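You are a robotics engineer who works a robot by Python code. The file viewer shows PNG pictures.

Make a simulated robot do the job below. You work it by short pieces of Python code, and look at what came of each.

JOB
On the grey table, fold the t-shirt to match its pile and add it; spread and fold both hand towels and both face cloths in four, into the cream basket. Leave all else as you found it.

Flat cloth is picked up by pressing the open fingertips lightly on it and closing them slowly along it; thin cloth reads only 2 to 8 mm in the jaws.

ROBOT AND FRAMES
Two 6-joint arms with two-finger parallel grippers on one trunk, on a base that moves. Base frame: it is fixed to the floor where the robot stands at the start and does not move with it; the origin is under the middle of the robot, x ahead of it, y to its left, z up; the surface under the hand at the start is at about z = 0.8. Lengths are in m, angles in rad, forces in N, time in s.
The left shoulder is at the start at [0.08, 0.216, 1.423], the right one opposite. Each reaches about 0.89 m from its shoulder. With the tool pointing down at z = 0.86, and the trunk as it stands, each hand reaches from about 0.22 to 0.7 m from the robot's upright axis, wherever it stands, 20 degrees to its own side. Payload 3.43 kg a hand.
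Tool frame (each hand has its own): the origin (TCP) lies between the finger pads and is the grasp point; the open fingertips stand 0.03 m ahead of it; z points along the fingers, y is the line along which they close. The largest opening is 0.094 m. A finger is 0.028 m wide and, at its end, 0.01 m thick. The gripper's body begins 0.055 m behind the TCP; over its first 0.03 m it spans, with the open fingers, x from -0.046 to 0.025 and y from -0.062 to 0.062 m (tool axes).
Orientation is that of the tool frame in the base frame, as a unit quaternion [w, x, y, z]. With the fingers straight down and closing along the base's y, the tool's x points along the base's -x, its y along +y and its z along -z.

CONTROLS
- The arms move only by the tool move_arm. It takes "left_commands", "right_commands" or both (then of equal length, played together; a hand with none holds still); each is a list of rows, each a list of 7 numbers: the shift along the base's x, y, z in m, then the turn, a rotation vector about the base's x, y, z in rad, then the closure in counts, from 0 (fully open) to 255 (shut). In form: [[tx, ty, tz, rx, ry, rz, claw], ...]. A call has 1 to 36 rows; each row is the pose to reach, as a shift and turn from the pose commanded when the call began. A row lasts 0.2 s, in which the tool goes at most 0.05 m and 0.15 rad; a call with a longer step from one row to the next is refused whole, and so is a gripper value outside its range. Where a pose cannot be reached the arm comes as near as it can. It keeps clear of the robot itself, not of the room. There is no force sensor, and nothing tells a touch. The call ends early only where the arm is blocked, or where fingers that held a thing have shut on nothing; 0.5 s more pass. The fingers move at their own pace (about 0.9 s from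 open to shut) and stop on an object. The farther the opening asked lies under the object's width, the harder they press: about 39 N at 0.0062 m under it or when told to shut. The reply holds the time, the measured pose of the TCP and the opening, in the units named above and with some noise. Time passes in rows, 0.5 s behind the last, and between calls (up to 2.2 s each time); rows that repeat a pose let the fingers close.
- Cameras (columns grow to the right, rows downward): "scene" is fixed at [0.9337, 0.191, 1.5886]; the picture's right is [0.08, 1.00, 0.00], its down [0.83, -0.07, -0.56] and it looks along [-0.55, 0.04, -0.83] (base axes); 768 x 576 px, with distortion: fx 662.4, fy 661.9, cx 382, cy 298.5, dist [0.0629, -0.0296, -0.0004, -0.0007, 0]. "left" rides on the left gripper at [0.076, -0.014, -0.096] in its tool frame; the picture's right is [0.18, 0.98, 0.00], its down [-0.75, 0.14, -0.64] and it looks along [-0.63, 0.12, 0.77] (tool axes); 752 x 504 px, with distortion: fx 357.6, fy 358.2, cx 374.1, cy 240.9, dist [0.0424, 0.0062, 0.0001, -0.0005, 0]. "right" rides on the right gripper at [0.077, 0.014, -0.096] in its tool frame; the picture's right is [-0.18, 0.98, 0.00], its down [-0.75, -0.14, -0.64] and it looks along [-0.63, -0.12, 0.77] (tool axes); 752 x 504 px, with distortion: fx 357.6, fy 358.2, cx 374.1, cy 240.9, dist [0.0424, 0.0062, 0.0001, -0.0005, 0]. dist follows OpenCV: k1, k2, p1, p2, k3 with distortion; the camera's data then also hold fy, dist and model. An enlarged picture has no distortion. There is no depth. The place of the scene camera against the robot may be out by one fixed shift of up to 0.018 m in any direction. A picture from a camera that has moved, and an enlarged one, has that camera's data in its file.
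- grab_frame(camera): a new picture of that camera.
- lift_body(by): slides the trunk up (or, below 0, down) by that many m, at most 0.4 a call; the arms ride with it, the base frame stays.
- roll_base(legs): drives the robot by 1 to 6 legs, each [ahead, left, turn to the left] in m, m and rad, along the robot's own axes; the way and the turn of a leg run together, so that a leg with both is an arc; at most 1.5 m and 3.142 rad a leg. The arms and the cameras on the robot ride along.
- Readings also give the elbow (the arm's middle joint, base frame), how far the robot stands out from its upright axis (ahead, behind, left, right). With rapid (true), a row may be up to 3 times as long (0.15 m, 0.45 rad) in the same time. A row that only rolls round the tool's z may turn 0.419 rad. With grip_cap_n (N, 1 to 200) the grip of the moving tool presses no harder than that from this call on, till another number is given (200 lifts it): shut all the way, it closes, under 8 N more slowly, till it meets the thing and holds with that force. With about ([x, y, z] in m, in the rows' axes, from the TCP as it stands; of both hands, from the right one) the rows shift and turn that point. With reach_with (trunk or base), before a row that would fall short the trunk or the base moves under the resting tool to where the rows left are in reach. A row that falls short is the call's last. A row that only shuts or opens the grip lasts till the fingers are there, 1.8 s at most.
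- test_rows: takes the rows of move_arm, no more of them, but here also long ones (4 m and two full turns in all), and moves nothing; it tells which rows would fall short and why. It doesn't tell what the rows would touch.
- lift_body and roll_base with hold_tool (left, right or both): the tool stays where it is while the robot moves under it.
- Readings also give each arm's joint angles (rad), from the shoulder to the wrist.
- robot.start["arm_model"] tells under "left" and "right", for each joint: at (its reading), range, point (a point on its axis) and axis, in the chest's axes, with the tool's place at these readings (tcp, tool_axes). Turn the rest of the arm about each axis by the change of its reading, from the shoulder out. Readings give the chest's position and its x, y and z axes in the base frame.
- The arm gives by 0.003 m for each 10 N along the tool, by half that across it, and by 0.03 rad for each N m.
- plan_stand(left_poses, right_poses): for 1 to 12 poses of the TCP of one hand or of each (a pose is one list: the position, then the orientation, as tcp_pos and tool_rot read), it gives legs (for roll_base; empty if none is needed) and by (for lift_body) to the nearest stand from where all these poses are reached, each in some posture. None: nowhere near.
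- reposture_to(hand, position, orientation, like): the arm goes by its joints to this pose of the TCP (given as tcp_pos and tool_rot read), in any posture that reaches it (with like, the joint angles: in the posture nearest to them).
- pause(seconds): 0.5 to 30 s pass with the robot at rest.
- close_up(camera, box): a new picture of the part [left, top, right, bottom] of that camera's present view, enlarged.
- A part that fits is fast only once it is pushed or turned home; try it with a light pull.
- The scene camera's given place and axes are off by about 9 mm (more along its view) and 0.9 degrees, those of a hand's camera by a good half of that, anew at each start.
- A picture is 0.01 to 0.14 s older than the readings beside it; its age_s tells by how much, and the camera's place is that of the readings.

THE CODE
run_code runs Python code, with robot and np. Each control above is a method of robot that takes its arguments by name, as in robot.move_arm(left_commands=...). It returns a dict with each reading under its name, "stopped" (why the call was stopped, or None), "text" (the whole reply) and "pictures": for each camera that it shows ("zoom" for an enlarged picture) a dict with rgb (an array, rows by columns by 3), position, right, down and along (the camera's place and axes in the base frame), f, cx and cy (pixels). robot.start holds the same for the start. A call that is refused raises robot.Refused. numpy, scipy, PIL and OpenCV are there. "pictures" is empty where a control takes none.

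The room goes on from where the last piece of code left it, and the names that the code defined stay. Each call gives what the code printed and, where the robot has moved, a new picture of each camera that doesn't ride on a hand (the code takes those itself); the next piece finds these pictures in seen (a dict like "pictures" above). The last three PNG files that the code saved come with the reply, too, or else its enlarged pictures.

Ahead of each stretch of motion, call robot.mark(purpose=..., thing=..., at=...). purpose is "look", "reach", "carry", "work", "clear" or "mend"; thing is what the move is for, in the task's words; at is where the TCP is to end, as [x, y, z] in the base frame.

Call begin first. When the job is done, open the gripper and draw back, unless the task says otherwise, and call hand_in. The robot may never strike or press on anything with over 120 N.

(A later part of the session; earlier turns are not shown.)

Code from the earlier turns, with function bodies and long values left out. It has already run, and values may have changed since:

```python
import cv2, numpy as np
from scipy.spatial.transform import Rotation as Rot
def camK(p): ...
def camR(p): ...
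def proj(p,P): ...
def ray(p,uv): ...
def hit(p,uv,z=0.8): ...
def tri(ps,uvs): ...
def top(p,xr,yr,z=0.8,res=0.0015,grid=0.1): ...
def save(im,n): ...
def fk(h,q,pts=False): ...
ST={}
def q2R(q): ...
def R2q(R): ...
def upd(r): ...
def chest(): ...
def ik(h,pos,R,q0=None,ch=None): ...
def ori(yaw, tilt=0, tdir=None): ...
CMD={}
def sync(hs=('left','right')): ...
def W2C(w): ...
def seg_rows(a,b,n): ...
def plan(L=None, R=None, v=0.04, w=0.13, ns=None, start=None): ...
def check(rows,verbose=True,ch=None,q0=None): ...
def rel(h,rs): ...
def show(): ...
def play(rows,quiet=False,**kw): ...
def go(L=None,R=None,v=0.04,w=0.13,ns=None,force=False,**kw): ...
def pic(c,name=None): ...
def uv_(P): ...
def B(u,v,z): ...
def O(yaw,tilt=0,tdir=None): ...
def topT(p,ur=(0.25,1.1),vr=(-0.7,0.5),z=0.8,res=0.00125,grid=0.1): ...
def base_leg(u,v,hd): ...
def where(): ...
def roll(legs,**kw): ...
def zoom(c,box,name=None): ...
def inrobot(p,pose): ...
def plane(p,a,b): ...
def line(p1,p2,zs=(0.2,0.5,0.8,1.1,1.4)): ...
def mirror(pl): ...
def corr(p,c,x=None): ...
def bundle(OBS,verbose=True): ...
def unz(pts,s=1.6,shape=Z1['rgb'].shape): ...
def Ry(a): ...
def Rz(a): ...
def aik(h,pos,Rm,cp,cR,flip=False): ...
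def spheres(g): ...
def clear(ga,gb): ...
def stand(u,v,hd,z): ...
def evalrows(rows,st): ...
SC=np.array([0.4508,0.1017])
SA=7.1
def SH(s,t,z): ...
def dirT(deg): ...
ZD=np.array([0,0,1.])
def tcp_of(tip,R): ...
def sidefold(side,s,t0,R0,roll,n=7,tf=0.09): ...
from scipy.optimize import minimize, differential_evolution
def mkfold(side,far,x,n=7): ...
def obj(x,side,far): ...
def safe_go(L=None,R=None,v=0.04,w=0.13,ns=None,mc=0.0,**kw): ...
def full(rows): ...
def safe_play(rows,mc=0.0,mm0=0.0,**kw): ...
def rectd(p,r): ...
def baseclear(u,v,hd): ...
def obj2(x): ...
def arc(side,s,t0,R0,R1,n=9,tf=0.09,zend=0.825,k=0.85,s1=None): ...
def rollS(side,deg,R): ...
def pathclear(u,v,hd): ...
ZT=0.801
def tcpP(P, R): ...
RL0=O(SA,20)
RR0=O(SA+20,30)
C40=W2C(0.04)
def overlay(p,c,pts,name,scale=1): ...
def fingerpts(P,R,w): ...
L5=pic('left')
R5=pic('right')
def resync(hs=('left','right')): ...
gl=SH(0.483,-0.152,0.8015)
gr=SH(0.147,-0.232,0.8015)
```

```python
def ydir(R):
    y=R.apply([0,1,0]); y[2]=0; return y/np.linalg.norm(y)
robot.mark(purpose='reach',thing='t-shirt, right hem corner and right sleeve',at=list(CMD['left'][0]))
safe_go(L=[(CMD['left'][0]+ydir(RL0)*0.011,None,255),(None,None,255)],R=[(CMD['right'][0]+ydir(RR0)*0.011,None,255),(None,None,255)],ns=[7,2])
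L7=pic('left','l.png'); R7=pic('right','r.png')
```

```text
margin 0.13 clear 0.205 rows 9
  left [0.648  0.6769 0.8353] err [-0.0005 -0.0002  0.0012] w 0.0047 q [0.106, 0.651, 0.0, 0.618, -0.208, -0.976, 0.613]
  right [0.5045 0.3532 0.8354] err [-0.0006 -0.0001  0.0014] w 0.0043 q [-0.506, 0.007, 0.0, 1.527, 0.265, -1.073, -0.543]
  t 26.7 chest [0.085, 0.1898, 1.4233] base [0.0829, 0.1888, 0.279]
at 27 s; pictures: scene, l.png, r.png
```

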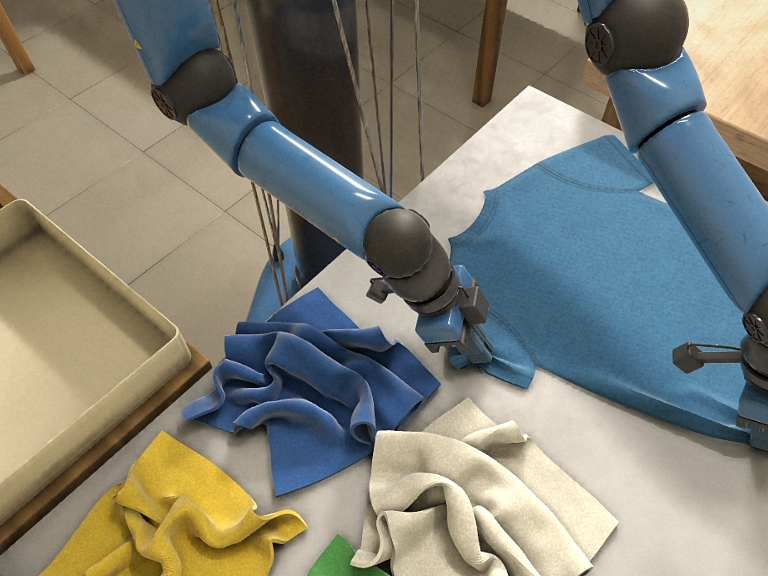

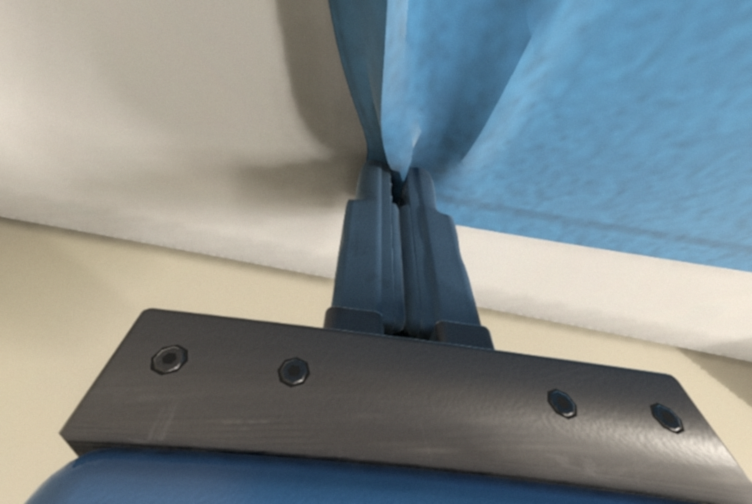

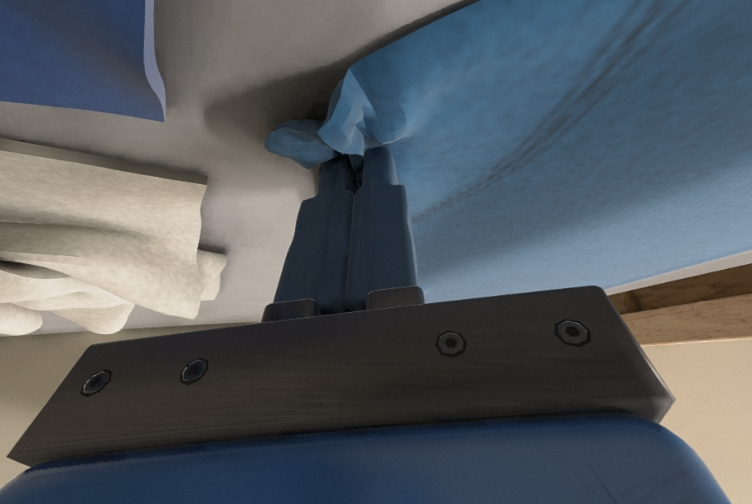

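```python
def toSH(P):
    p=uv_(P)[:,:2]-SC; a=np.radians(SA); return np.c_[p@[np.cos(a),np.sin(a)],p@[-np.sin(a),np.cos(a)]]
def tip(h): return CMD[h][0]+0.03*CMD[h][1].apply([0,0,1])
def arc2(P0,P1,R0,R1,H,n,claw=255,rexp=1.0):
    out=[]; d=(R1*R0.inv()).as_rotvec()
    for a in np.linspace(0,1,n+1)[1:]:
        th=a*np.pi; R=Rot.from_rotvec(d*a**rexp)*R0; f=(1-np.cos(th))/2
        out.append([tcp_of(P0+(P1-P0)*f+ZD*H*np.sin(th),R),R,claw])
    return out
Sc=corr(seen['scene'],'scene'); print(toSH(hit(Sc,[(448,238),(483,190),(654,182)],0.805)), toSH(tip('left')),toSH(tip('right')))
RL1=rollS(-1,42,RL0); RR1=rollS(-1,-5,O(SA+12,36))
rows={'left':arc2(tip('left'),SH(0.483,-0.058,0.822),RL0,RL1,0.036,12),'right':arc2(tip('right'),SH(0.142,0.016,0.826),RR0,RR1,0.10,12)}
robot.mark(purpose='work',thing='t-shirt, fold right side in',at=list(rows['right'][-1][0]))
safe_play(rows,mc=0.005)
L8=pic('left','l.png'); R8=pic('right','r.png')
```

```text
[[ 0.0034 -0.0693]
 [ 0.0011  0.0454]
 [ 0.22    0.2054]] [[ 0.483 -0.141]] [[ 0.1432 -0.2217]]
margin 0.34 clear 0.066 rows 12
  left [0.5804 0.73   0.8695] err [ 0.0123 -0.0097  0.0266] w 0.0043 q [0.454, 0.363, 0.0, 1.122, 0.508, -1.065, 0.122]
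  right [0.3582 0.4636 0.9302] err [ 0.0428 -0.0318  0.0803] w 0.0043 q [-1.016, 0.021, 0.0, 1.782, -0.03, -1.197, 0.152]
  t 29.1 chest [0.0856, 0.1901, 1.4233] base [0.0829, 0.1888, 0.279]
at 29 s; pictures: scene, l.png, r.png
```

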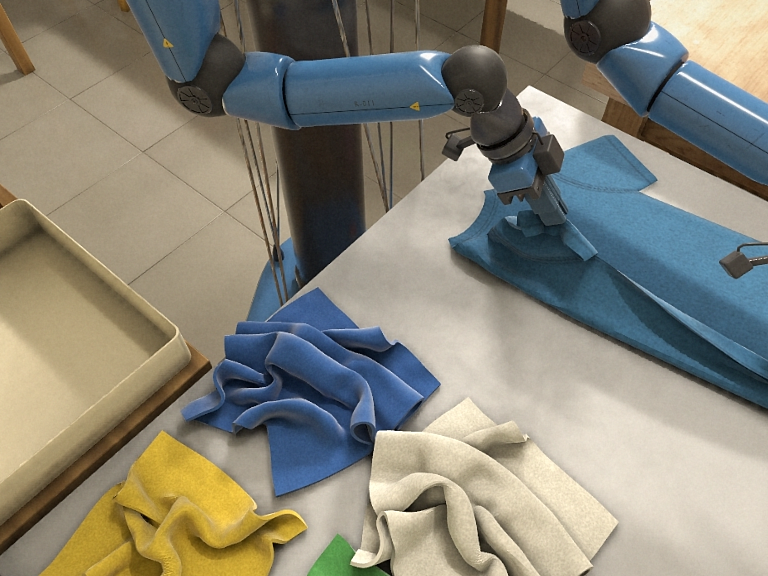

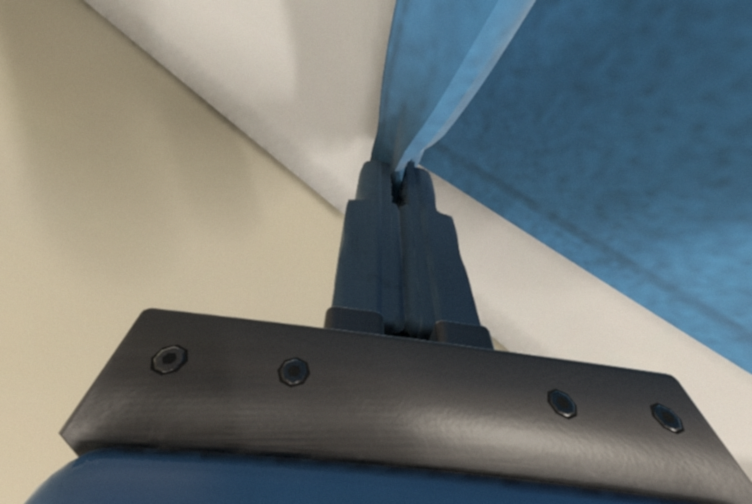

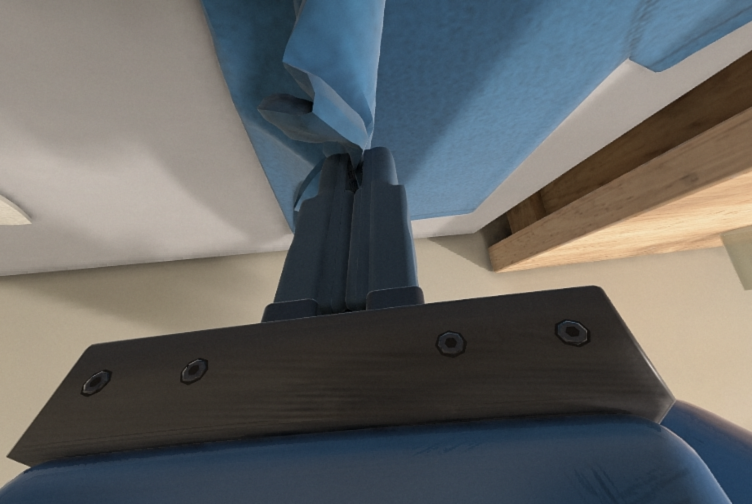

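```python
print(play.r['text'])
for i in range(12):
    a=aik('left',rows['left'][i][0],rows['left'][i][1].as_matrix(),*chest()); b=aik('right',rows['right'][i][0],rows['right'][i][1].as_matrix(),*chest())
    print(i,rows['left'][i][0],rows['right'][i][0],a[0].round(2),b[0].round(2),round(clear(a[2],b[2]),3))
```

```text
t: 29.1
left_tcp_pos: [0.5804, 0.73, 0.8695]
left_tool_rot: [0.266, -0.458, 0.831, -0.168]
left_width: 0.0043
left_joint angles: [0.454, 0.363, 0.0, 1.122, 0.508, -1.065, 0.122]
left_elbow: [0.225, 0.529, 1.098]
right_tcp_pos: [0.3582, 0.4636, 0.9302]
right_tool_rot: [0.233, -0.516, 0.803, 0.186]
right_width: 0.0043
right_joint angles: [-1.016, 0.021, 0.0, 1.782, -0.03, -1.197, 0.152]
right_elbow: [0.233, 0.048, 1.062]
right hand out of reach, approached as far as the arm can: row 9 (row 9: the arm would meet the robot's body; short by 0.023 m and 0.017 rad)
left joints allow a turn about the tool's z of: [3.142, -2.793]
right joints allow a turn about the tool's z of: [2.793, -3.142]
trunk travel left (down, up): [-0.755, 0.085]
robot x, y, heading: [0.0829, 0.1888, 0.279]
stands out: [0.66, 0.36, 0.48, 0.33]
chest position: [0.0856, 0.1901, 1.4233]
chest axes: [[0.9618, 0.2738, -0.0003], [-0.2738, 0.9618, 0.0002], [0.0003, -0.0001, 1.0]]
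0 [0.646  0.679  0.8437] [0.5018 0.3555 0.86  ] [ 0.13  0.59  0.    0.75 -0.13 -1.01  0.57] [-0.51 -0.01  0.    1.62  0.25 -1.14 -0.5 ] 0.205
1 [0.6414 0.6826 0.853 ] [0.4923 0.3625 0.8849] [ 0.16  0.54  0.    0.87 -0.06 -1.04  0.52] [-0.55 -0.02  0.    1.7   0.24 -1.19 -0.44] 0.188
2 [0.6349 0.6877 0.8615] [0.4773 0.3737 0.9068] [ 0.19  0.5   0.    0.96  0.01 -1.07  0.47] [-0.6  -0.02  0.    1.78  0.21 -1.24 -0.36] 0.17
3 [0.6268 0.694  0.8685] [0.4576 0.3885 0.9244] [ 0.23  0.46  0.    1.04  0.09 -1.08  0.42] [-0.67 -0.03  0.    1.83  0.17 -1.26 -0.27] 0.148
4 [0.6175 0.7012 0.8736] [0.4348 0.4057 0.9364] [ 0.27  0.43  0.    1.09  0.16 -1.09  0.37] [-0.75 -0.02  0.    1.86  0.13 -1.27 -0.16] 0.125
5 [0.6078 0.7088 0.8763] [0.4103 0.4243 0.942 ] [ 0.32  0.4   0.    1.13  0.25 -1.09  0.31] [-0.84 -0.01  0.    1.86  0.08 -1.27 -0.06] 0.102
6 [0.5981 0.7164 0.8765] [0.3858 0.4428 0.9407] [ 0.36  0.38  0.    1.15  0.33 -1.09  0.26] [-0.92 -0.    0.    1.84  0.03 -1.24  0.04] 0.083
7 [0.5889 0.7235 0.8741] [0.363  0.46   0.9327] [ 0.41  0.37  0.    1.15  0.42 -1.07  0.19] [-1.    0.02  0.    1.79 -0.02 -1.2   0.13] 0.069
8 [0.581  0.7297 0.8691] [0.3434 0.4748 0.9185] [ 0.45  0.36  0.    1.12  0.51 -1.06  0.12] [-1.06  0.03  0.    1.73 -0.06 -1.14  0.22] 0.065
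9 [0.5746 0.7346 0.862 ] [0.3283 0.4861 0.899 ] [ 0.49  0.36  0.    1.08  0.6  -1.03  0.05] [-1.11  0.05  0.    1.65 -0.1  -1.07  0.29] 0.073
10 [0.5703 0.738  0.8531] [0.3188 0.4932 0.8756] [ 0.52  0.37  0.    1.01  0.7  -1.01 -0.03] [-1.14  0.06  0.    1.55 -0.13 -0.98  0.35] 0.079
11 [0.5681 0.7397 0.8429] [0.3154 0.4954 0.8499] [ 0.54  0.39  0.    0.92  0.8  -0.98 -0.13] [-1.15  0.07  0.    1.46 -0.15 -0.89  0.4 ] 0.095
at 29 s; pictures: none, as the robot has not moved
```

```python
sync()
def test(rows):
    n=len(next(iter(rows.values())))
    if n>36:
        idx=np.unique(np.round(np.linspace(0,n-1,36)).astype(int)); rows={h:[rows[h][i] for i in idx] for h in rows}
    r=robot.test_rows(**{h+'_commands':rel(h,rows[h]) for h in rows}); return r['text']
def play(rows,quiet=False,**kw):
    n=len(next(iter(rows.values()))); k=int(np.ceil(n/36)); sz=int(np.ceil(n/k))
    for i in range(0,n,sz):
        a={h+'_commands':rel(h,rows[h][i:i+sz]) for h in rows}
        r=robot.move_arm(**a,**kw); upd(r); play.r=r
        for h in rows: CMD[h]=list(rows[h][i:i+sz][-1])
        odd=[l for l in r['text'].split('\n') if ('reach' in l or 'short' in l or 'block' in l)]
        if r['stopped'] or odd:
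            print('STOPPED',r['stopped'],odd); sync(rows.keys()); show(); return False
    if not quiet: show()
    return True
for tn in(28,22,15):
    RR1=rollS(-1,-3,O(SA+12,tn))
    rows=plan(L=[(tcp_of(SH(0.483,-0.062,0.836),RL1),RL1,255),(tcp_of(SH(0.483,-0.058,0.822),RL1),RL1,255)],
              R=[(tcp_of(SH(0.142,0.0,0.865),RR1),RR1,255),(tcp_of(SH(0.142,0.016,0.826),RR1),RR1,255)],v=0.022)
    print(tn,evalrows(rows,chest()),test(rows))
```

```text
28 (np.float64(0.5231803880302713), np.float64(0.06264658985673886)) right hand would fall short: row 1, 2, 3, 4, 5 (row 1: the arm would meet the robot's body; short by 0.018 m and 0.035 rad; no clear posture reaches the last pose from here; it does with the base 0.0 m ahead and 0.1 to the left; it does with the tool turned by [-0.192, 0.454, 0.192] rad about the base axes; with reach_with the robot looks for a place from which the rows are in reach)
22 (np.float64(0.5231803880302713), np.float64(0.04803259016842358)) right hand would fall short: row 1, 2, 3, 4, 5 (row 1: the arm would meet the robot's body; short by 0.018 m and 0.07 rad; no clear posture reaches the last pose from here; it does with the base 0.0 m ahead and 0.1 to the left; it does with the tool turned by [-0.175, 0.471, 0.157] rad about the base axes; with reach_with the robot looks for a place from which the rows are in reach)
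15 (np.float64(0.5231803880302713), np.float64(0.03426309471113555)) right hand would fall short: row 1, 2, 3, 4, 5 (row 1: the arm would meet the robot's body; short by 0.018 m and 0.105 rad; no clear posture reaches the last pose from here; it does with the base 0.0 m ahead and 0.1 to the left; it does with the tool turned by [0.105, 0.227, 0.07] rad about the base axes; with reach_with the robot looks for a place from which the rows are in reach)
at 29 s; pictures: scene
```

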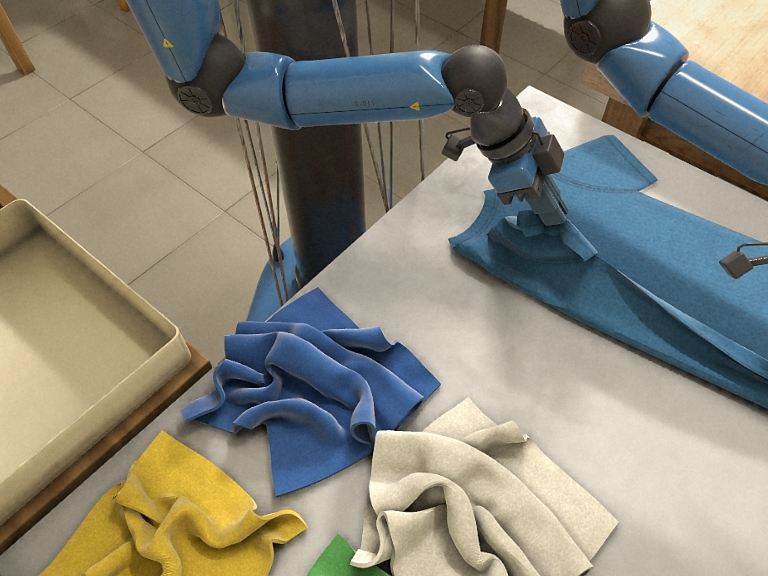

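```python
def testq(h,q):
    p,R=fk(h,q); cp,cR=chest(); P=cR@p+cp; Rr=Rot.from_matrix(cR@R)
    return test({h:[[P,Rr,255]]})
for q2,q4 in((0.0,1.6),(0.25,1.3),(0.6,1.0),(-0.3,1.9)):
    o=[]
    for q1 in(-0.85,-0.95,-1.0,-1.05,-1.15,-1.3):
        t=testq('right',[q1,q2,0,q4,0,-1.2,0]); o.append((q1,'ok' if 'short' not in t else ('body' if 'body' in t else t[30:90])))
    print(q2,o)
print(testq('right',[-0.8,0,0,1.6,0,-1.2,0]))
```

```text
0.0 [(-0.85, 'ok'), (-0.95, 'ok'), (-1.0, 'ok'), (-1.05, 'body'), (-1.15, 'body'), (-1.3, 'body')]
0.25 [(-0.85, 'body'), (-0.95, 'body'), (-1.0, 'body'), (-1.05, 'body'), (-1.15, 'body'), (-1.3, 'body')]
0.6 [(-0.85, 'body'), (-0.95, 'body'), (-1.0, 'body'), (-1.05, 'body'), (-1.15, 'body'), (-1.3, 'body')]
-0.3 [(-0.85, 'ok'), (-0.95, 'ok'), (-1.0, 'ok'), (-1.05, 'ok'), (-1.15, 'body'), (-1.3, 'body')]
every row is in reach
at 29 s; pictures: scene
```

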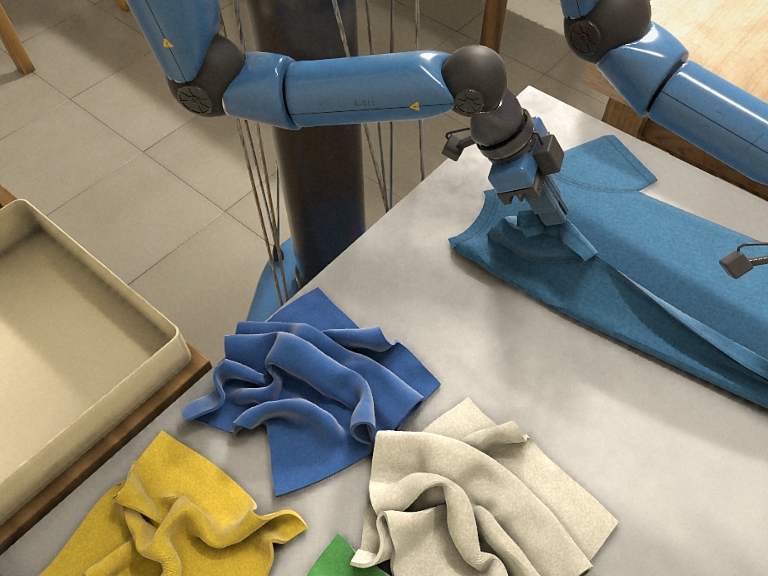

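```python
def geo(h,q):
    p,R=fk(h,q); cp,cR=chest(); return aik(h,cR@p+cp,cR@R,cp,cR)[2]
gL=aik('left',CMD['left'][0],CMD['left'][1].as_matrix(),*chest())[2]
def lim(q2,q4,q6=-1.2):
    lo,hi=-0.3,-1.7
    for _ in range(7):
        m=(lo+hi)/2
        if 'short' in testq('right',[m,q2,0,q4,0,q6,0]): hi=m
        else: lo=m
    return lo
for q2,q4 in((0.0,1.6),(0.25,1.3),(0.6,1.0),(-0.3,1.9),(0.05,1.3),(0.15,1.2),(-0.5,1.9)):
    l=lim(q2,q4); g=geo('right',[l,q2,0,q4,0,-1.2,0]); cp,cR=chest()
    print(q2,q4,round(l,2),'clear',round(clear(g,gL),3),'elbow',cR.T@(g[1]-cp),'wrist',cR.T@(g[2]-cp))
print('left',[cR.T@(x-cp) for x in gL[:4]])
```

```text
0.0 1.6 -1.04 clear 0.106 elbow [ 0.0983 -0.1836 -0.3624] wrist [ 0.2586  0.0916 -0.3899]
0.25 1.3 -0.81 clear 0.143 elbow [ 0.1659 -0.1244 -0.3419] wrist [ 0.3835  0.1058 -0.3853]
0.6 1.0 -0.8 clear 0.059 elbow [ 0.2431 -0.0464 -0.2781] wrist [ 0.4644  0.1827 -0.3057]
-0.3 1.9 -1.09 clear 0.19 elbow [ 0.0463 -0.2792 -0.3571] wrist [ 0.1945  0.0028 -0.3846]
0.05 1.3 -0.99 clear 0.151 elbow [ 0.11   -0.1696 -0.3601] wrist [ 0.2759  0.0824 -0.4655]
0.15 1.2 -0.89 clear 0.156 elbow [ 0.1368 -0.1451 -0.3528] wrist [ 0.3267  0.0895 -0.4582]
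-0.5 1.9 -1.09 clear 0.275 elbow [ 0.0139 -0.3407 -0.3357] wrist [ 0.1567 -0.0693 -0.426 ]
left [array([0.0797, 0.2156, 0.    ]), array([ 0.2266,  0.2871, -0.3255]), array([ 0.5083,  0.4242, -0.3894]), array([ 0.6239,  0.3837, -0.5537])]
at 29 s; pictures: scene
```

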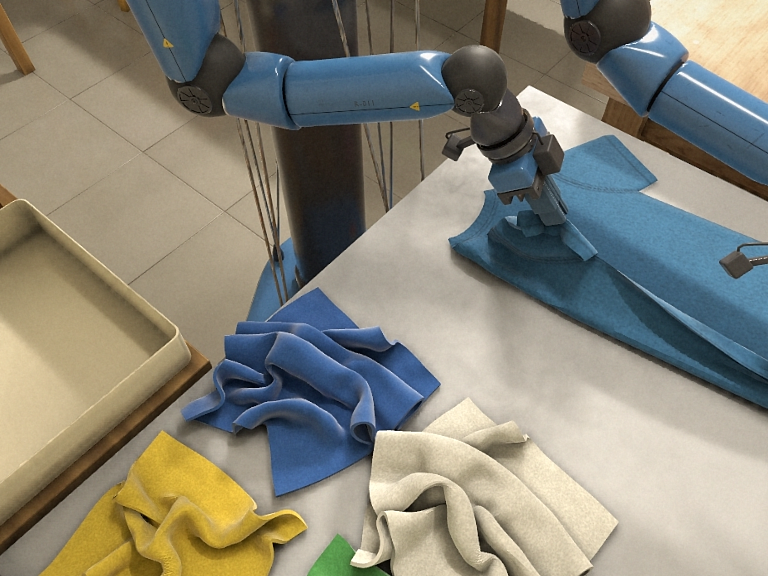

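```python
_aik=aik
def aik(h,pos,Rm,cp,cR,flip=False):
    q,mm,g=_aik(h,pos,Rm,cp,cR,flip)
    return q,min(mm,q[0]-np.interp(q[1],[-0.3,0,0.05,0.15,0.25,0.6],[-1.09,-1.04,-0.99,-0.89,-0.81,-0.80])),g
def arc2(P0,P1,R0,R1,H,n,claw=255,rexp=1.0,first=False):
    out=[]; d=(R1*R0.inv()).as_rotvec()
    for a in np.linspace(0,1,n+1)[0 if first else 1:]:
        th=a*np.pi; R=Rot.from_rotvec(d*a**rexp)*R0; f=(1-np.cos(th))/2
        out.append([tcp_of(P0+(P1-P0)*f+ZD*H*np.sin(th),R),R,claw])
    return out
def leftfold(far,x,n=4):
    near='right' if far=='left' else 'left'; tn,tf,rn,rf,y0,y1,tn1=x
    a=O(SA,tf); b=O(SA+y0,tn)
    return {far:arc2(SH(0.483,0.145,0.807),SH(0.483,0.02,0.822),a,rollS(1,rf,a),0.036,n,first=True),
            near:arc2(SH(0.147,0.225,0.807),SH(0.142,-0.06,0.826),b,rollS(1,rn,O(SA+y1,tn1)),0.1,n,first=True)}
def obj3(x,far):
    mm,cl=evalrows(leftfold(far,x[4:]),stand(*x[:4]))
    return -min(mm*0.3,cl,baseclear(*x[:3]),0.025)-0.0001*(x[6]+x[7])/2+0.0001*(abs(x[8]+20)+abs(x[9]))/2+0.02*abs(x[3]-1.423)
for far in('left','right'):
    bd=[(0.05,0.24),(-0.02,0.14),(-45,45),(1.25,1.5),(5,38),(-5,40),(-10,45),(0,45),(-35,25),(-25,25),(5,40)]
    s=differential_evolution(obj3,bd,args=(far,),maxiter=70,popsize=7,seed=1,polish=False); x=s.x
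    print(far,x.round(2),np.round(evalrows(leftfold(far,x[4:],12),stand(*x[:4])),3),baseclear(*x[:3]))
RR1=rollS(-1,10,O(SA+5,30))
endrows={'left':[[tcp_of(SH(0.483,t,0.822),RL1),RL1,255] for t in(-0.06,-0.02)],'right':[[tcp_of(SH(0.142,t,0.826),RR1),RR1,255] for t in(0.016,0.06)]}
for hd in(-20,-15,-10,-5,0):
    print(hd,[(u,v,np.round(evalrows(endrows,stand(u,v,hd,1.423)),2).tolist(),round(baseclear(u,v,hd),3)) for u,v in((0.19,0.05),(0.2,0.02),(0.12,0.1))])
```

```text
left [ 0.2   0.1  14.8   1.31 37.41 28.68 34.29  0.08 22.17 24.65 20.61] [-0.025 -0.025] -0.00832513615126479
right [  0.2    0.05  25.74   1.36  24.69  39.86  -7.69  40.81 -19.98 -19.56
  37.79] [0.084 0.035] 0.02503235469685928
-20 [(0.19, 0.05, [-0.47, 0.04], np.float64(0.016)), (0.2, 0.02, [-0.53, 0.03], np.float64(0.004)), (0.12, 0.1, [-0.54, 0.11], np.float64(-0.0))]
-15 [(0.19, 0.05, [-0.42, 0.06], np.float64(0.004)), (0.2, 0.02, [-0.48, 0.05], np.float64(0.008)), (0.12, 0.1, [-0.67, 0.11], np.float64(-0.0))]
-10 [(0.19, 0.05, [-0.35, 0.11], np.float64(-0.004)), (0.2, 0.02, [-0.42, 0.08], np.float64(0.014)), (0.12, 0.1, [-0.82, 0.11], np.float64(0.004))]
-5 [(0.19, 0.05, [-0.38, 0.11], np.float64(-0.008)), (0.2, 0.02, [-0.37, 0.11], np.float64(0.015)), (0.12, 0.1, [-0.97, 0.11], np.float64(0.012))]
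0 [(0.19, 0.05, [-0.53, 0.11], np.float64(-0.007)), (0.2, 0.02, [-0.44, 0.11], np.float64(0.013)), (0.12, 0.1, [-1.13, 0.11], np.float64(0.023))]
at 29 s; pictures: none, as the robot has not moved
```

```python
def safe_play(rows,mc=0.0,mm0=0.0,**kw):
    mm,cl=evalrows(full(rows),chest()); t=test(rows); print('margin %.2f clear %.3f rows %d'%(mm,cl,len(next(iter(rows.values())))),t[:300])
    if 'short' in t or cl<mc or (mm<mm0-0.6): 
        fr=full(rows)
        for i in range(len(fr['left'])):
            a=aik('left',fr['left'][i][0],fr['left'][i][1].as_matrix(),*chest()); b=aik('right',fr['right'][i][0],fr['right'][i][1].as_matrix(),*chest())
            c=clear(a[2],b[2])
            if min(a[1],b[1])<mm0 or c<mc: print(i,a[0].round(2),round(a[1],2),b[0].round(2),round(b[1],2),round(c,3))
        raise RuntimeError('bad plan')
    return play(rows,**kw)
print(toSH(tip('left')),toSH(tip('right')))
RRm=rollS(-1,-19,O(SA+12,35)); C22=W2C(0.024)
T=lambda s,t,z,R,c:(tcp_of(SH(s,t,z),R),R,c)
robot.mark(purpose='work',thing='t-shirt, fold right side in',at=list(T(0.483,-0.058,0.826,RL1,0)[0]))
safe_go(L=[T(0.483,-0.062,0.836,RL1,255),T(0.483,-0.058,0.825,RL1,255),T(0.483,-0.056,0.828,RL1,C22),T(0.483,-0.025,0.830,RL1,C22),T(0.475,0.0,0.875,rollS(-1,30,RL0),C22)],
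        R=[T(0.143,-0.025,0.885,rollS(-1,-12,O(SA+12,35)),255),T(0.143,-0.012,0.86,RRm,255),None,None,None],v=0.018,ns=[2,2,3,3,2])
L9=pic('left','l.png'); R9=pic('right','r.png')
```

```text
[[ 0.4828 -0.0695]] [[ 0.1421 -0.0374]]
margin 0.03 clear 0.082 rows 13 every row is in reach
  left [0.5217 0.7655 0.8995] err [ 0.0005 -0.0006  0.0001] w 0.0242 q [0.585, 0.293, 0.0, 1.328, 0.497, -1.236, 0.073]
  right [0.342  0.4759 0.8826] err [-0.0008  0.      0.0005] w 0.0043 q [-0.972, -0.016, 0.0, 1.616, 0.218, -0.881, 0.159]
  t 32.9 chest [0.0853, 0.1904, 1.4233] base [0.0829, 0.1888, 0.279]
at 33 s; pictures: scene, l.png, r.png
```

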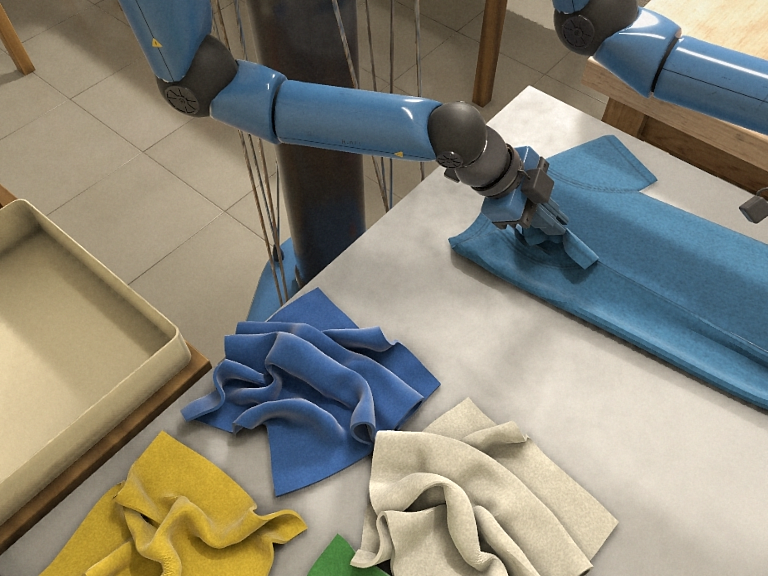

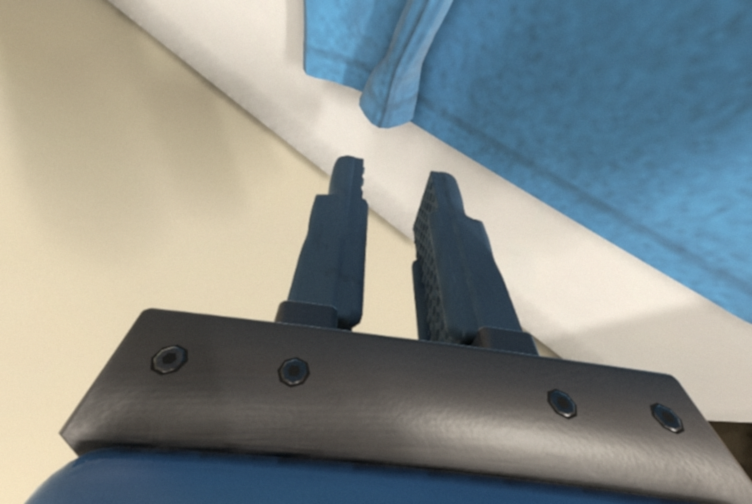

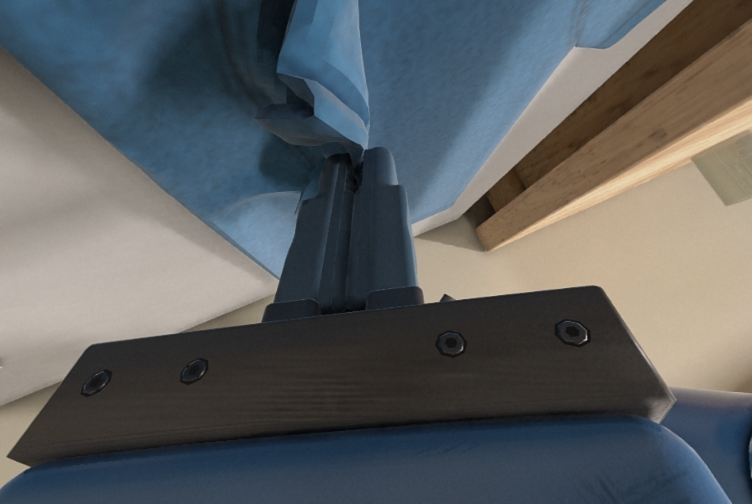

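```python
def topS(p,c,sr=(-0.05,0.56),tr=(-0.2,0.33),z=0.808,res=0.0008,grid=0.05):
    q=dict(corr(p,c)); M=Rot.from_euler('z',-45-SA,degrees=True).as_matrix(); o=SH(0,0,0)
    q['position']=M@(np.array(q['position'])-o)
    for k in('right','down','along'): q[k]=M@np.array(q[k])
    return top(q,sr,tr,z,res,grid)
Z=zoom('left',[260,0,520,175],'z1.png')
Z2=zoom('scene',[430,150,768,430],'z2.png')
save(np.hstack([topS(Z2,'scene',tr=(-0.15,0.25)),topS(L9,'left',tr=(-0.15,0.25))]),'t1.png')
```

```text
at 33 s; pictures: z1.png, z2.png, t1.png
```

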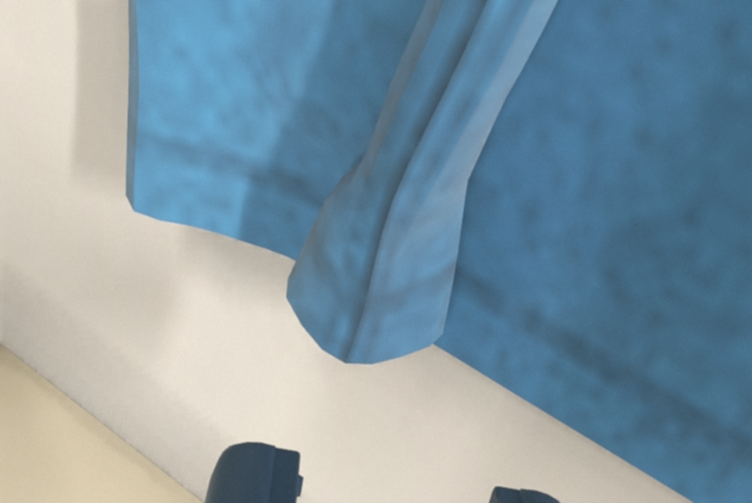

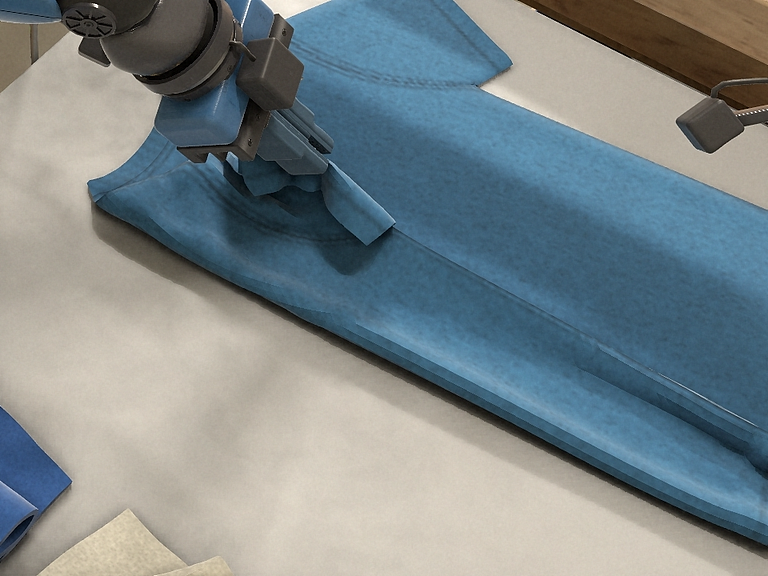

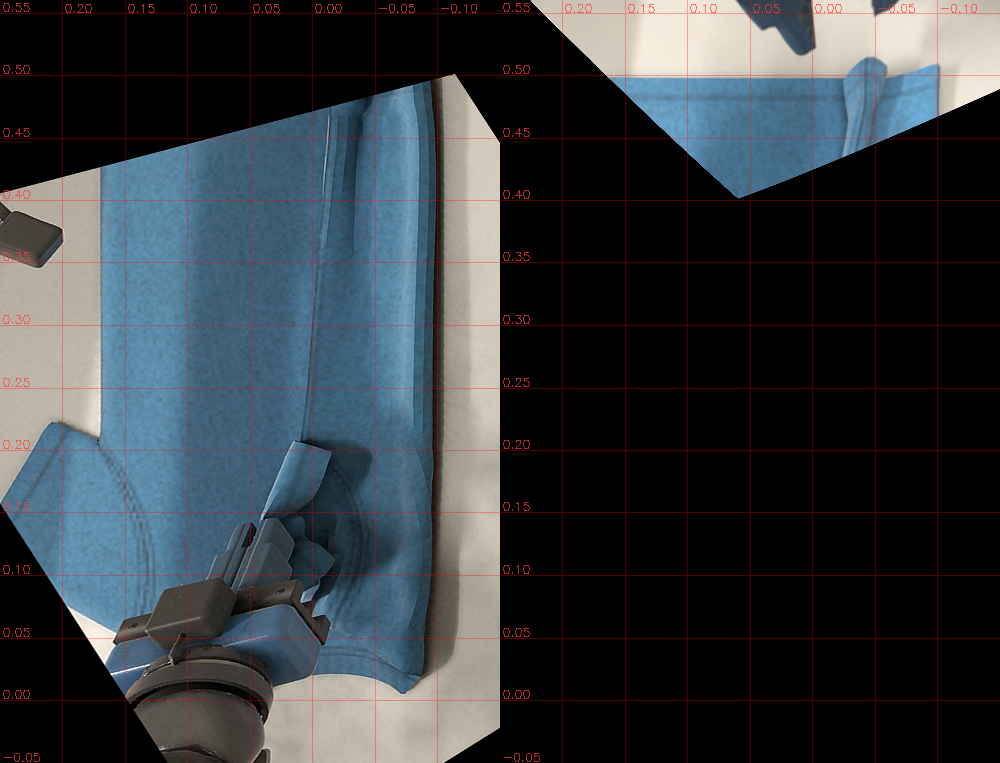

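```python
def legs_for(poses):
    cp,cR=chest(); p=uv_(cp)[0][:2]; h=np.arctan2(cR[1,0],cR[0,0])-np.pi/4; legs=[]; m=9; path=[]
    for u,v,hd in poses:
        th=np.radians(hd)-h; c,s=np.cos(h),np.sin(h); D=np.array([[c,s],[-s,c]])@(np.array([u,v])-p)
        if abs(th)>1e-4: D=np.linalg.solve(np.array([[np.sin(th),-(1-np.cos(th))],[1-np.cos(th),np.sin(th)]])/th,D)
        legs.append([float(D[0]),float(D[1]),float(th)]); x=p.copy(); N=30
        for i in range(N):
            a=h+th*(i+.5)/N; x=x+np.array([[np.cos(a),-np.sin(a)],[np.sin(a),np.cos(a)]])@D/N; hh=np.degrees(h+th*(i+1)/N); m=min(m,baseclear(x[0],x[1],hh)); path.append((x[0],x[1],hh))
        p=np.array([u,v]); h=np.radians(hd)
    legs_for.path=path
    return legs,m
for P in([(0.19,0.025,-8),(0.2,0.04,26)],[(0.2,0.02,-5),(0.2,0.04,26)],[(0.19,0.03,-15),(0.2,0.03,26)],[(0.2,0.03,26)]):
    legs,m=legs_for(P); print(P,round(m,3),min(aik('right',CMD['right'][0],CMD['right'][1].as_matrix(),*stand(*p,1.423))[1] for p in legs_for.path))
legs,m=legs_for([(0.2,0.02,-5),(0.2,0.04,26)]); assert m>0.005
tl=B(0.80,0.19,1.02)
robot.mark(purpose='clear',thing='t-shirt',at=list(tl))
safe_go(L=[(B(0.87,0.19,0.96),O(-20,18,-20),C40),(tl,O(-48,16,-25),C40)],w=0.145,mc=0.02)
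robot.mark(purpose='work',thing='t-shirt, fold right sleeve in',at=list(CMD['right'][0]))
keep=[x for x in CMD['right']]
r=roll(legs,hold_tool='right'); print(r['text']); print(CMD['right'][0]-keep[0])
```

```text
[(0.19, 0.025, -8), (0.2, 0.04, 26)] 0.009 0.07983139391395266
[(0.2, 0.02, -5), (0.2, 0.04, 26)] 0.008 0.08023440029843953
[(0.19, 0.03, -15), (0.2, 0.03, 26)] 0.008 0.0772395681836282
[(0.2, 0.03, 26)] -0.013 0.09441368976266895
margin 0.08 clear 0.096 rows 9 every row is in reach
  left [0.4313 0.6993 1.0206] err [-0.     -0.0007  0.0006] w 0.0402 q [0.482, 0.157, 0.0, 2.004, 0.117, -1.894, -0.759]
  right [0.3418 0.4758 0.8828] err [-0.001  -0.0001  0.0007] w 0.0043 q [-0.972, -0.016, 0.0, 1.616, 0.22, -0.881, 0.159]
  t 35.3 chest [0.0849, 0.1901, 1.4233] base [0.0829, 0.1888, 0.279]
stopped None
base uv [0.2003 0.0408 1.4233] hd 26.01062826549071 out [0.5, 0.39, 0.45, 0.35] L [0.4518 0.6029 1.0198] R [0.5786 0.0966 0.8825]
t: 43.9
left_tcp_pos: [-0.1068, 0.7458, 1.0198]
left_tool_rot: [0.093, -0.436, 0.889, 0.107]
left_width: 0.0402
left_joint angles: [0.482, 0.157, 0.0, 2.002, 0.117, -1.894, -0.756]
left_elbow: [-0.079, 0.408, 1.071]
right_tcp_pos: [0.3408, 0.4774, 0.8825]
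right_tool_rot: [0.198, -0.454, 0.813, 0.305]
right_width: 0.0043
right_joint angles: [-0.4, -0.529, 0.0, 2.032, -0.131, -0.766, 0.681]
right_elbow: [0.353, 0.025, 1.092]
trunk travel left (down, up): [-0.755, 0.085]
robot x, y, heading: [0.1152, 0.1706, 1.238]
stands out: [0.5, 0.39, 0.45, 0.35]
chest position: [0.1128, 0.1705, 1.4233]
chest axes: [[0.3254, 0.9456, -0.0004], [-0.9456, 0.3254, -0.0002], [0.0, 0.0004, 1.0]]
[-0.002   0.0015  0.0004]
at 44 s; pictures: scene
```

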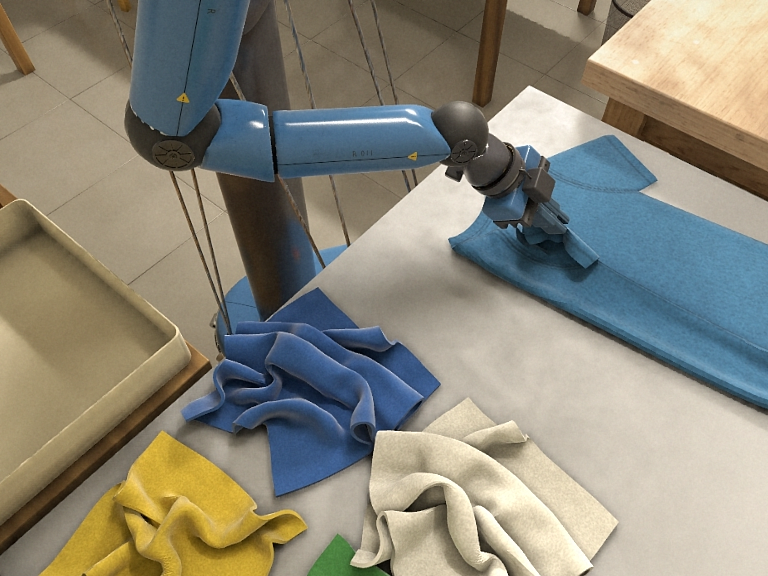

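```python
RR1=rollS(-1,38,O(SA-3,22))
safe_go(R=[T(0.142,0.0,0.845,rollS(-1,15,O(SA+4,28)),255),T(0.142,0.008,0.828,RR1,255),T(0.142,0.010,0.830,RR1,C22),T(0.142,0.06,0.830,RR1,C22),T(0.15,0.085,0.88,rollS(-1,25,O(SA,22)),C22)],v=0.018,ns=[2,2,3,3,2])
R10=pic('right','r.png')
Z2=zoom('scene',[430,120,768,400],'z2.png')
save(topS(Z2,'scene'),'t1.png')
```

```text
margin -0.04 clear 0.151 rows 19 every row is in reach
  left [-0.1066  0.7456  1.02  ] err [ 0.0002 -0.0002  0.0002] w 0.0402 q [0.482, 0.157, 0.0, 2.002, 0.117, -1.895, -0.756]
  right [0.2561 0.5594 0.9051] err [ 0.0004 -0.0002 -0.0001] w 0.0238 q [-0.817, 0.183, 0.0, 1.517, -0.555, -1.887, 0.935]
  t 48.4 chest [0.1129, 0.1701, 1.4233] base [0.1153, 0.1706, 1.238]
at 48 s; pictures: scene, r.png, z2.png, t1.png
```

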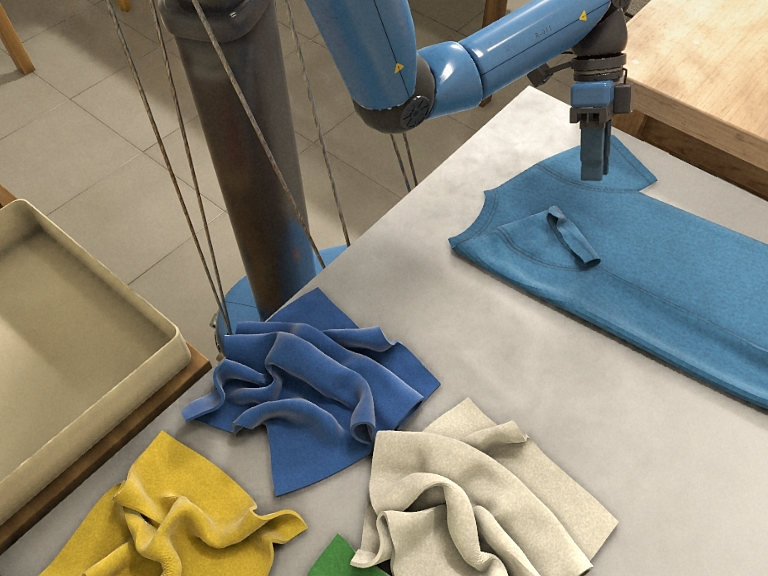

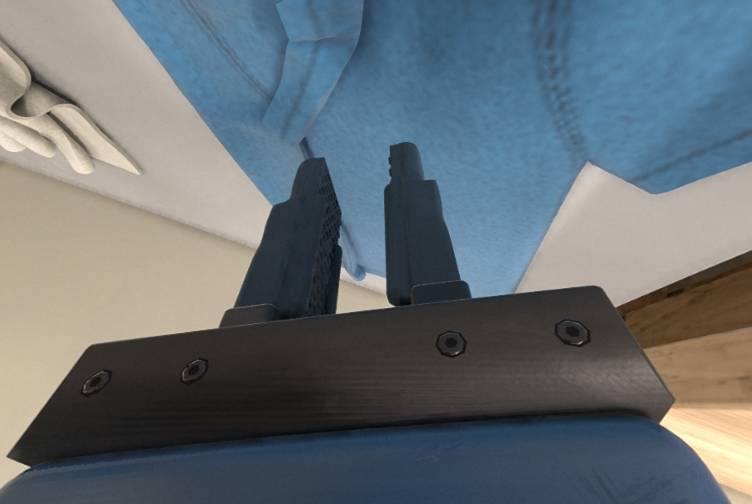

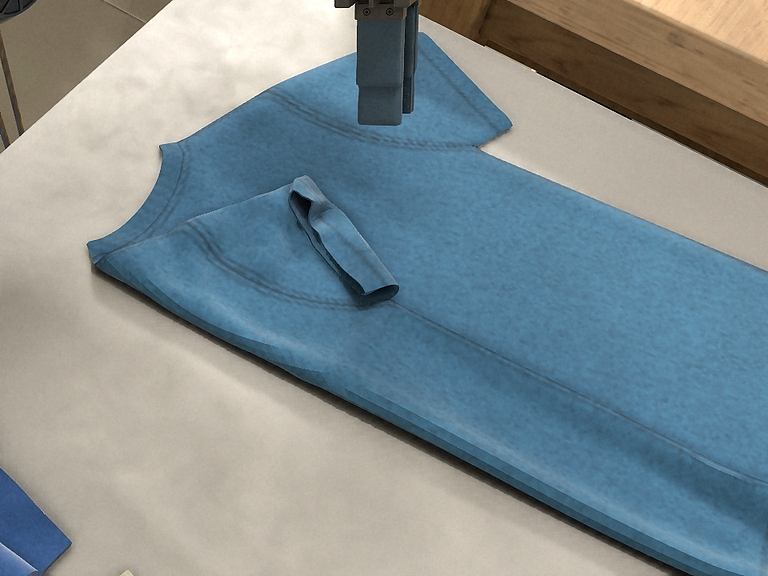

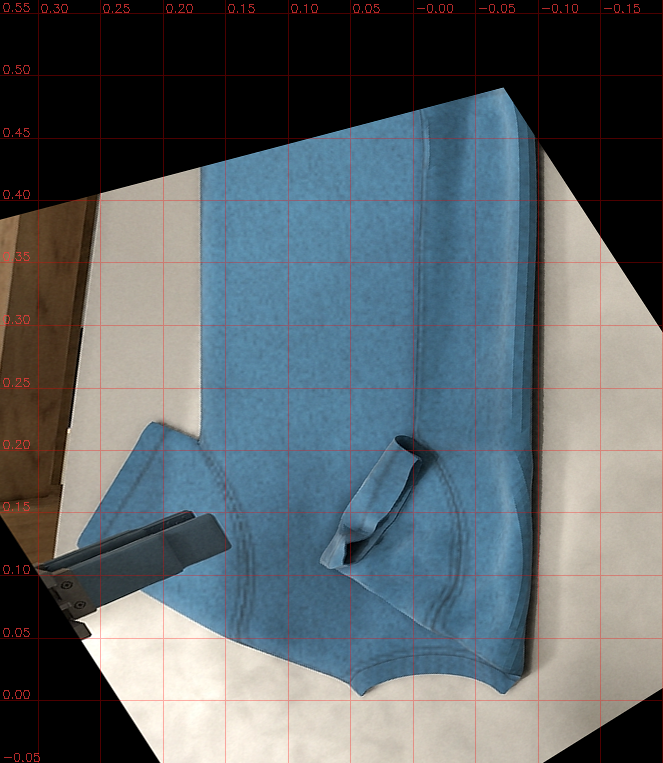

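```python
Zr=zoom('right',[200,0,440,161],'z1.png')
Z2c=corr(Z2,'scene'); Rc=corr(R10,'right')
for a,b in(((362,296),(262,124)),((398,290),(291,144)),((480,147),(590,162)),((512,127),(655,195))):
    X,e=tri([Z2c,Rc],[a,b]); print(toSH(X),X[2].round(4),np.round(e,4))
print(toSH(hit(Z2c,[(88,243),(160,145),(424,33),(512,127),(480,147),(767,272)],0.806)))
```

```text
[[ 0.1947 -0.023 ]] 0.8262 [0.0004 0.0004]
[[ 0.212  -0.0067]] 0.8266 [0.0017 0.0017]
[[0.2094 0.1754]] 0.8034 [0.0019 0.0019]
[[0.2235 0.2103]] 0.8049 [0.0002 0.0002]
[[ 0.0053 -0.0704]
 [ 0.0034  0.0437]
 [ 0.1258  0.2707]
 [ 0.2235  0.2087]
 [ 0.2103  0.1752]
 [ 0.4271  0.1713]]
at 48 s; pictures: z1.png
```

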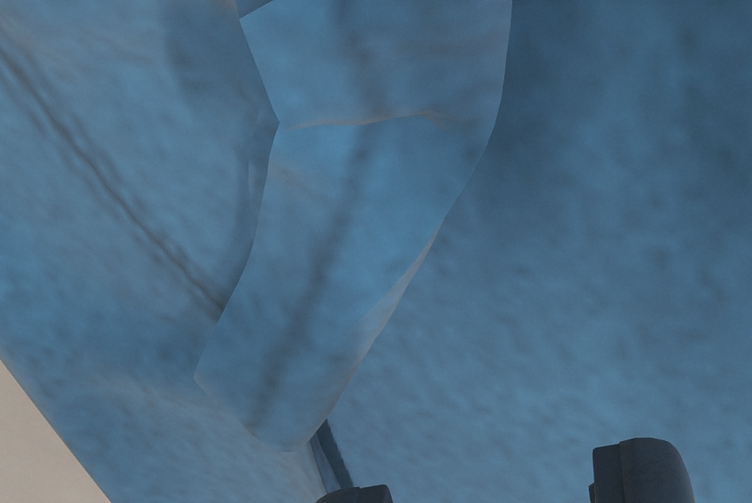

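```python
Rs=rollS(-1,-8,O(SA-25,14,SA+10))
P=lambda s,t,z,R,c:(tcpP(SH(s,t,z),R),R,c)
RLs=O(SA-20,25)
robot.mark(purpose='work',thing='t-shirt, smooth right cuff',at=list(P(0.19,0.068,0.813,Rs,0)[0]))
safe_go(R=[P(0.135,-0.005,0.86,Rs,255),P(0.135,-0.024,0.83,Rs,255),P(0.139,-0.018,0.8145,Rs,255),P(0.19,0.064,0.8125,Rs,255),P(0.215,0.08,0.87,Rs,W2C(0.03))],
        L=[(B(0.50,0.52,1.0),O(-5,18,20),W2C(0.035)),None,None,None,None],v=[0.035,0.02,0.012,0.016,0.03],mc=0.02)
R10=pic('right','r.png')
Z2=zoom('scene',[430,120,768,400],'z2.png')
```

```text
margin 0.12 clear 0.170 rows 21 every row is in reach
  left [-0.0136  0.7209  1.0001] err [ 0.0005 -0.0003  0.0001] w 0.0343 q [0.26, 0.054, 0.0, 2.058, 0.113, -1.813, -0.759]
  right [0.3152 0.601  0.901 ] err [-0.0004  0.0004  0.0006] w 0.03 q [-0.412, 0.031, 0.0, 1.765, -0.035, -1.499, 1.196]
  t 53.0 chest [0.1128, 0.1706, 1.4233] base [0.1152, 0.1706, 1.238]
at 53 s; pictures: scene, r.png, z2.png
```

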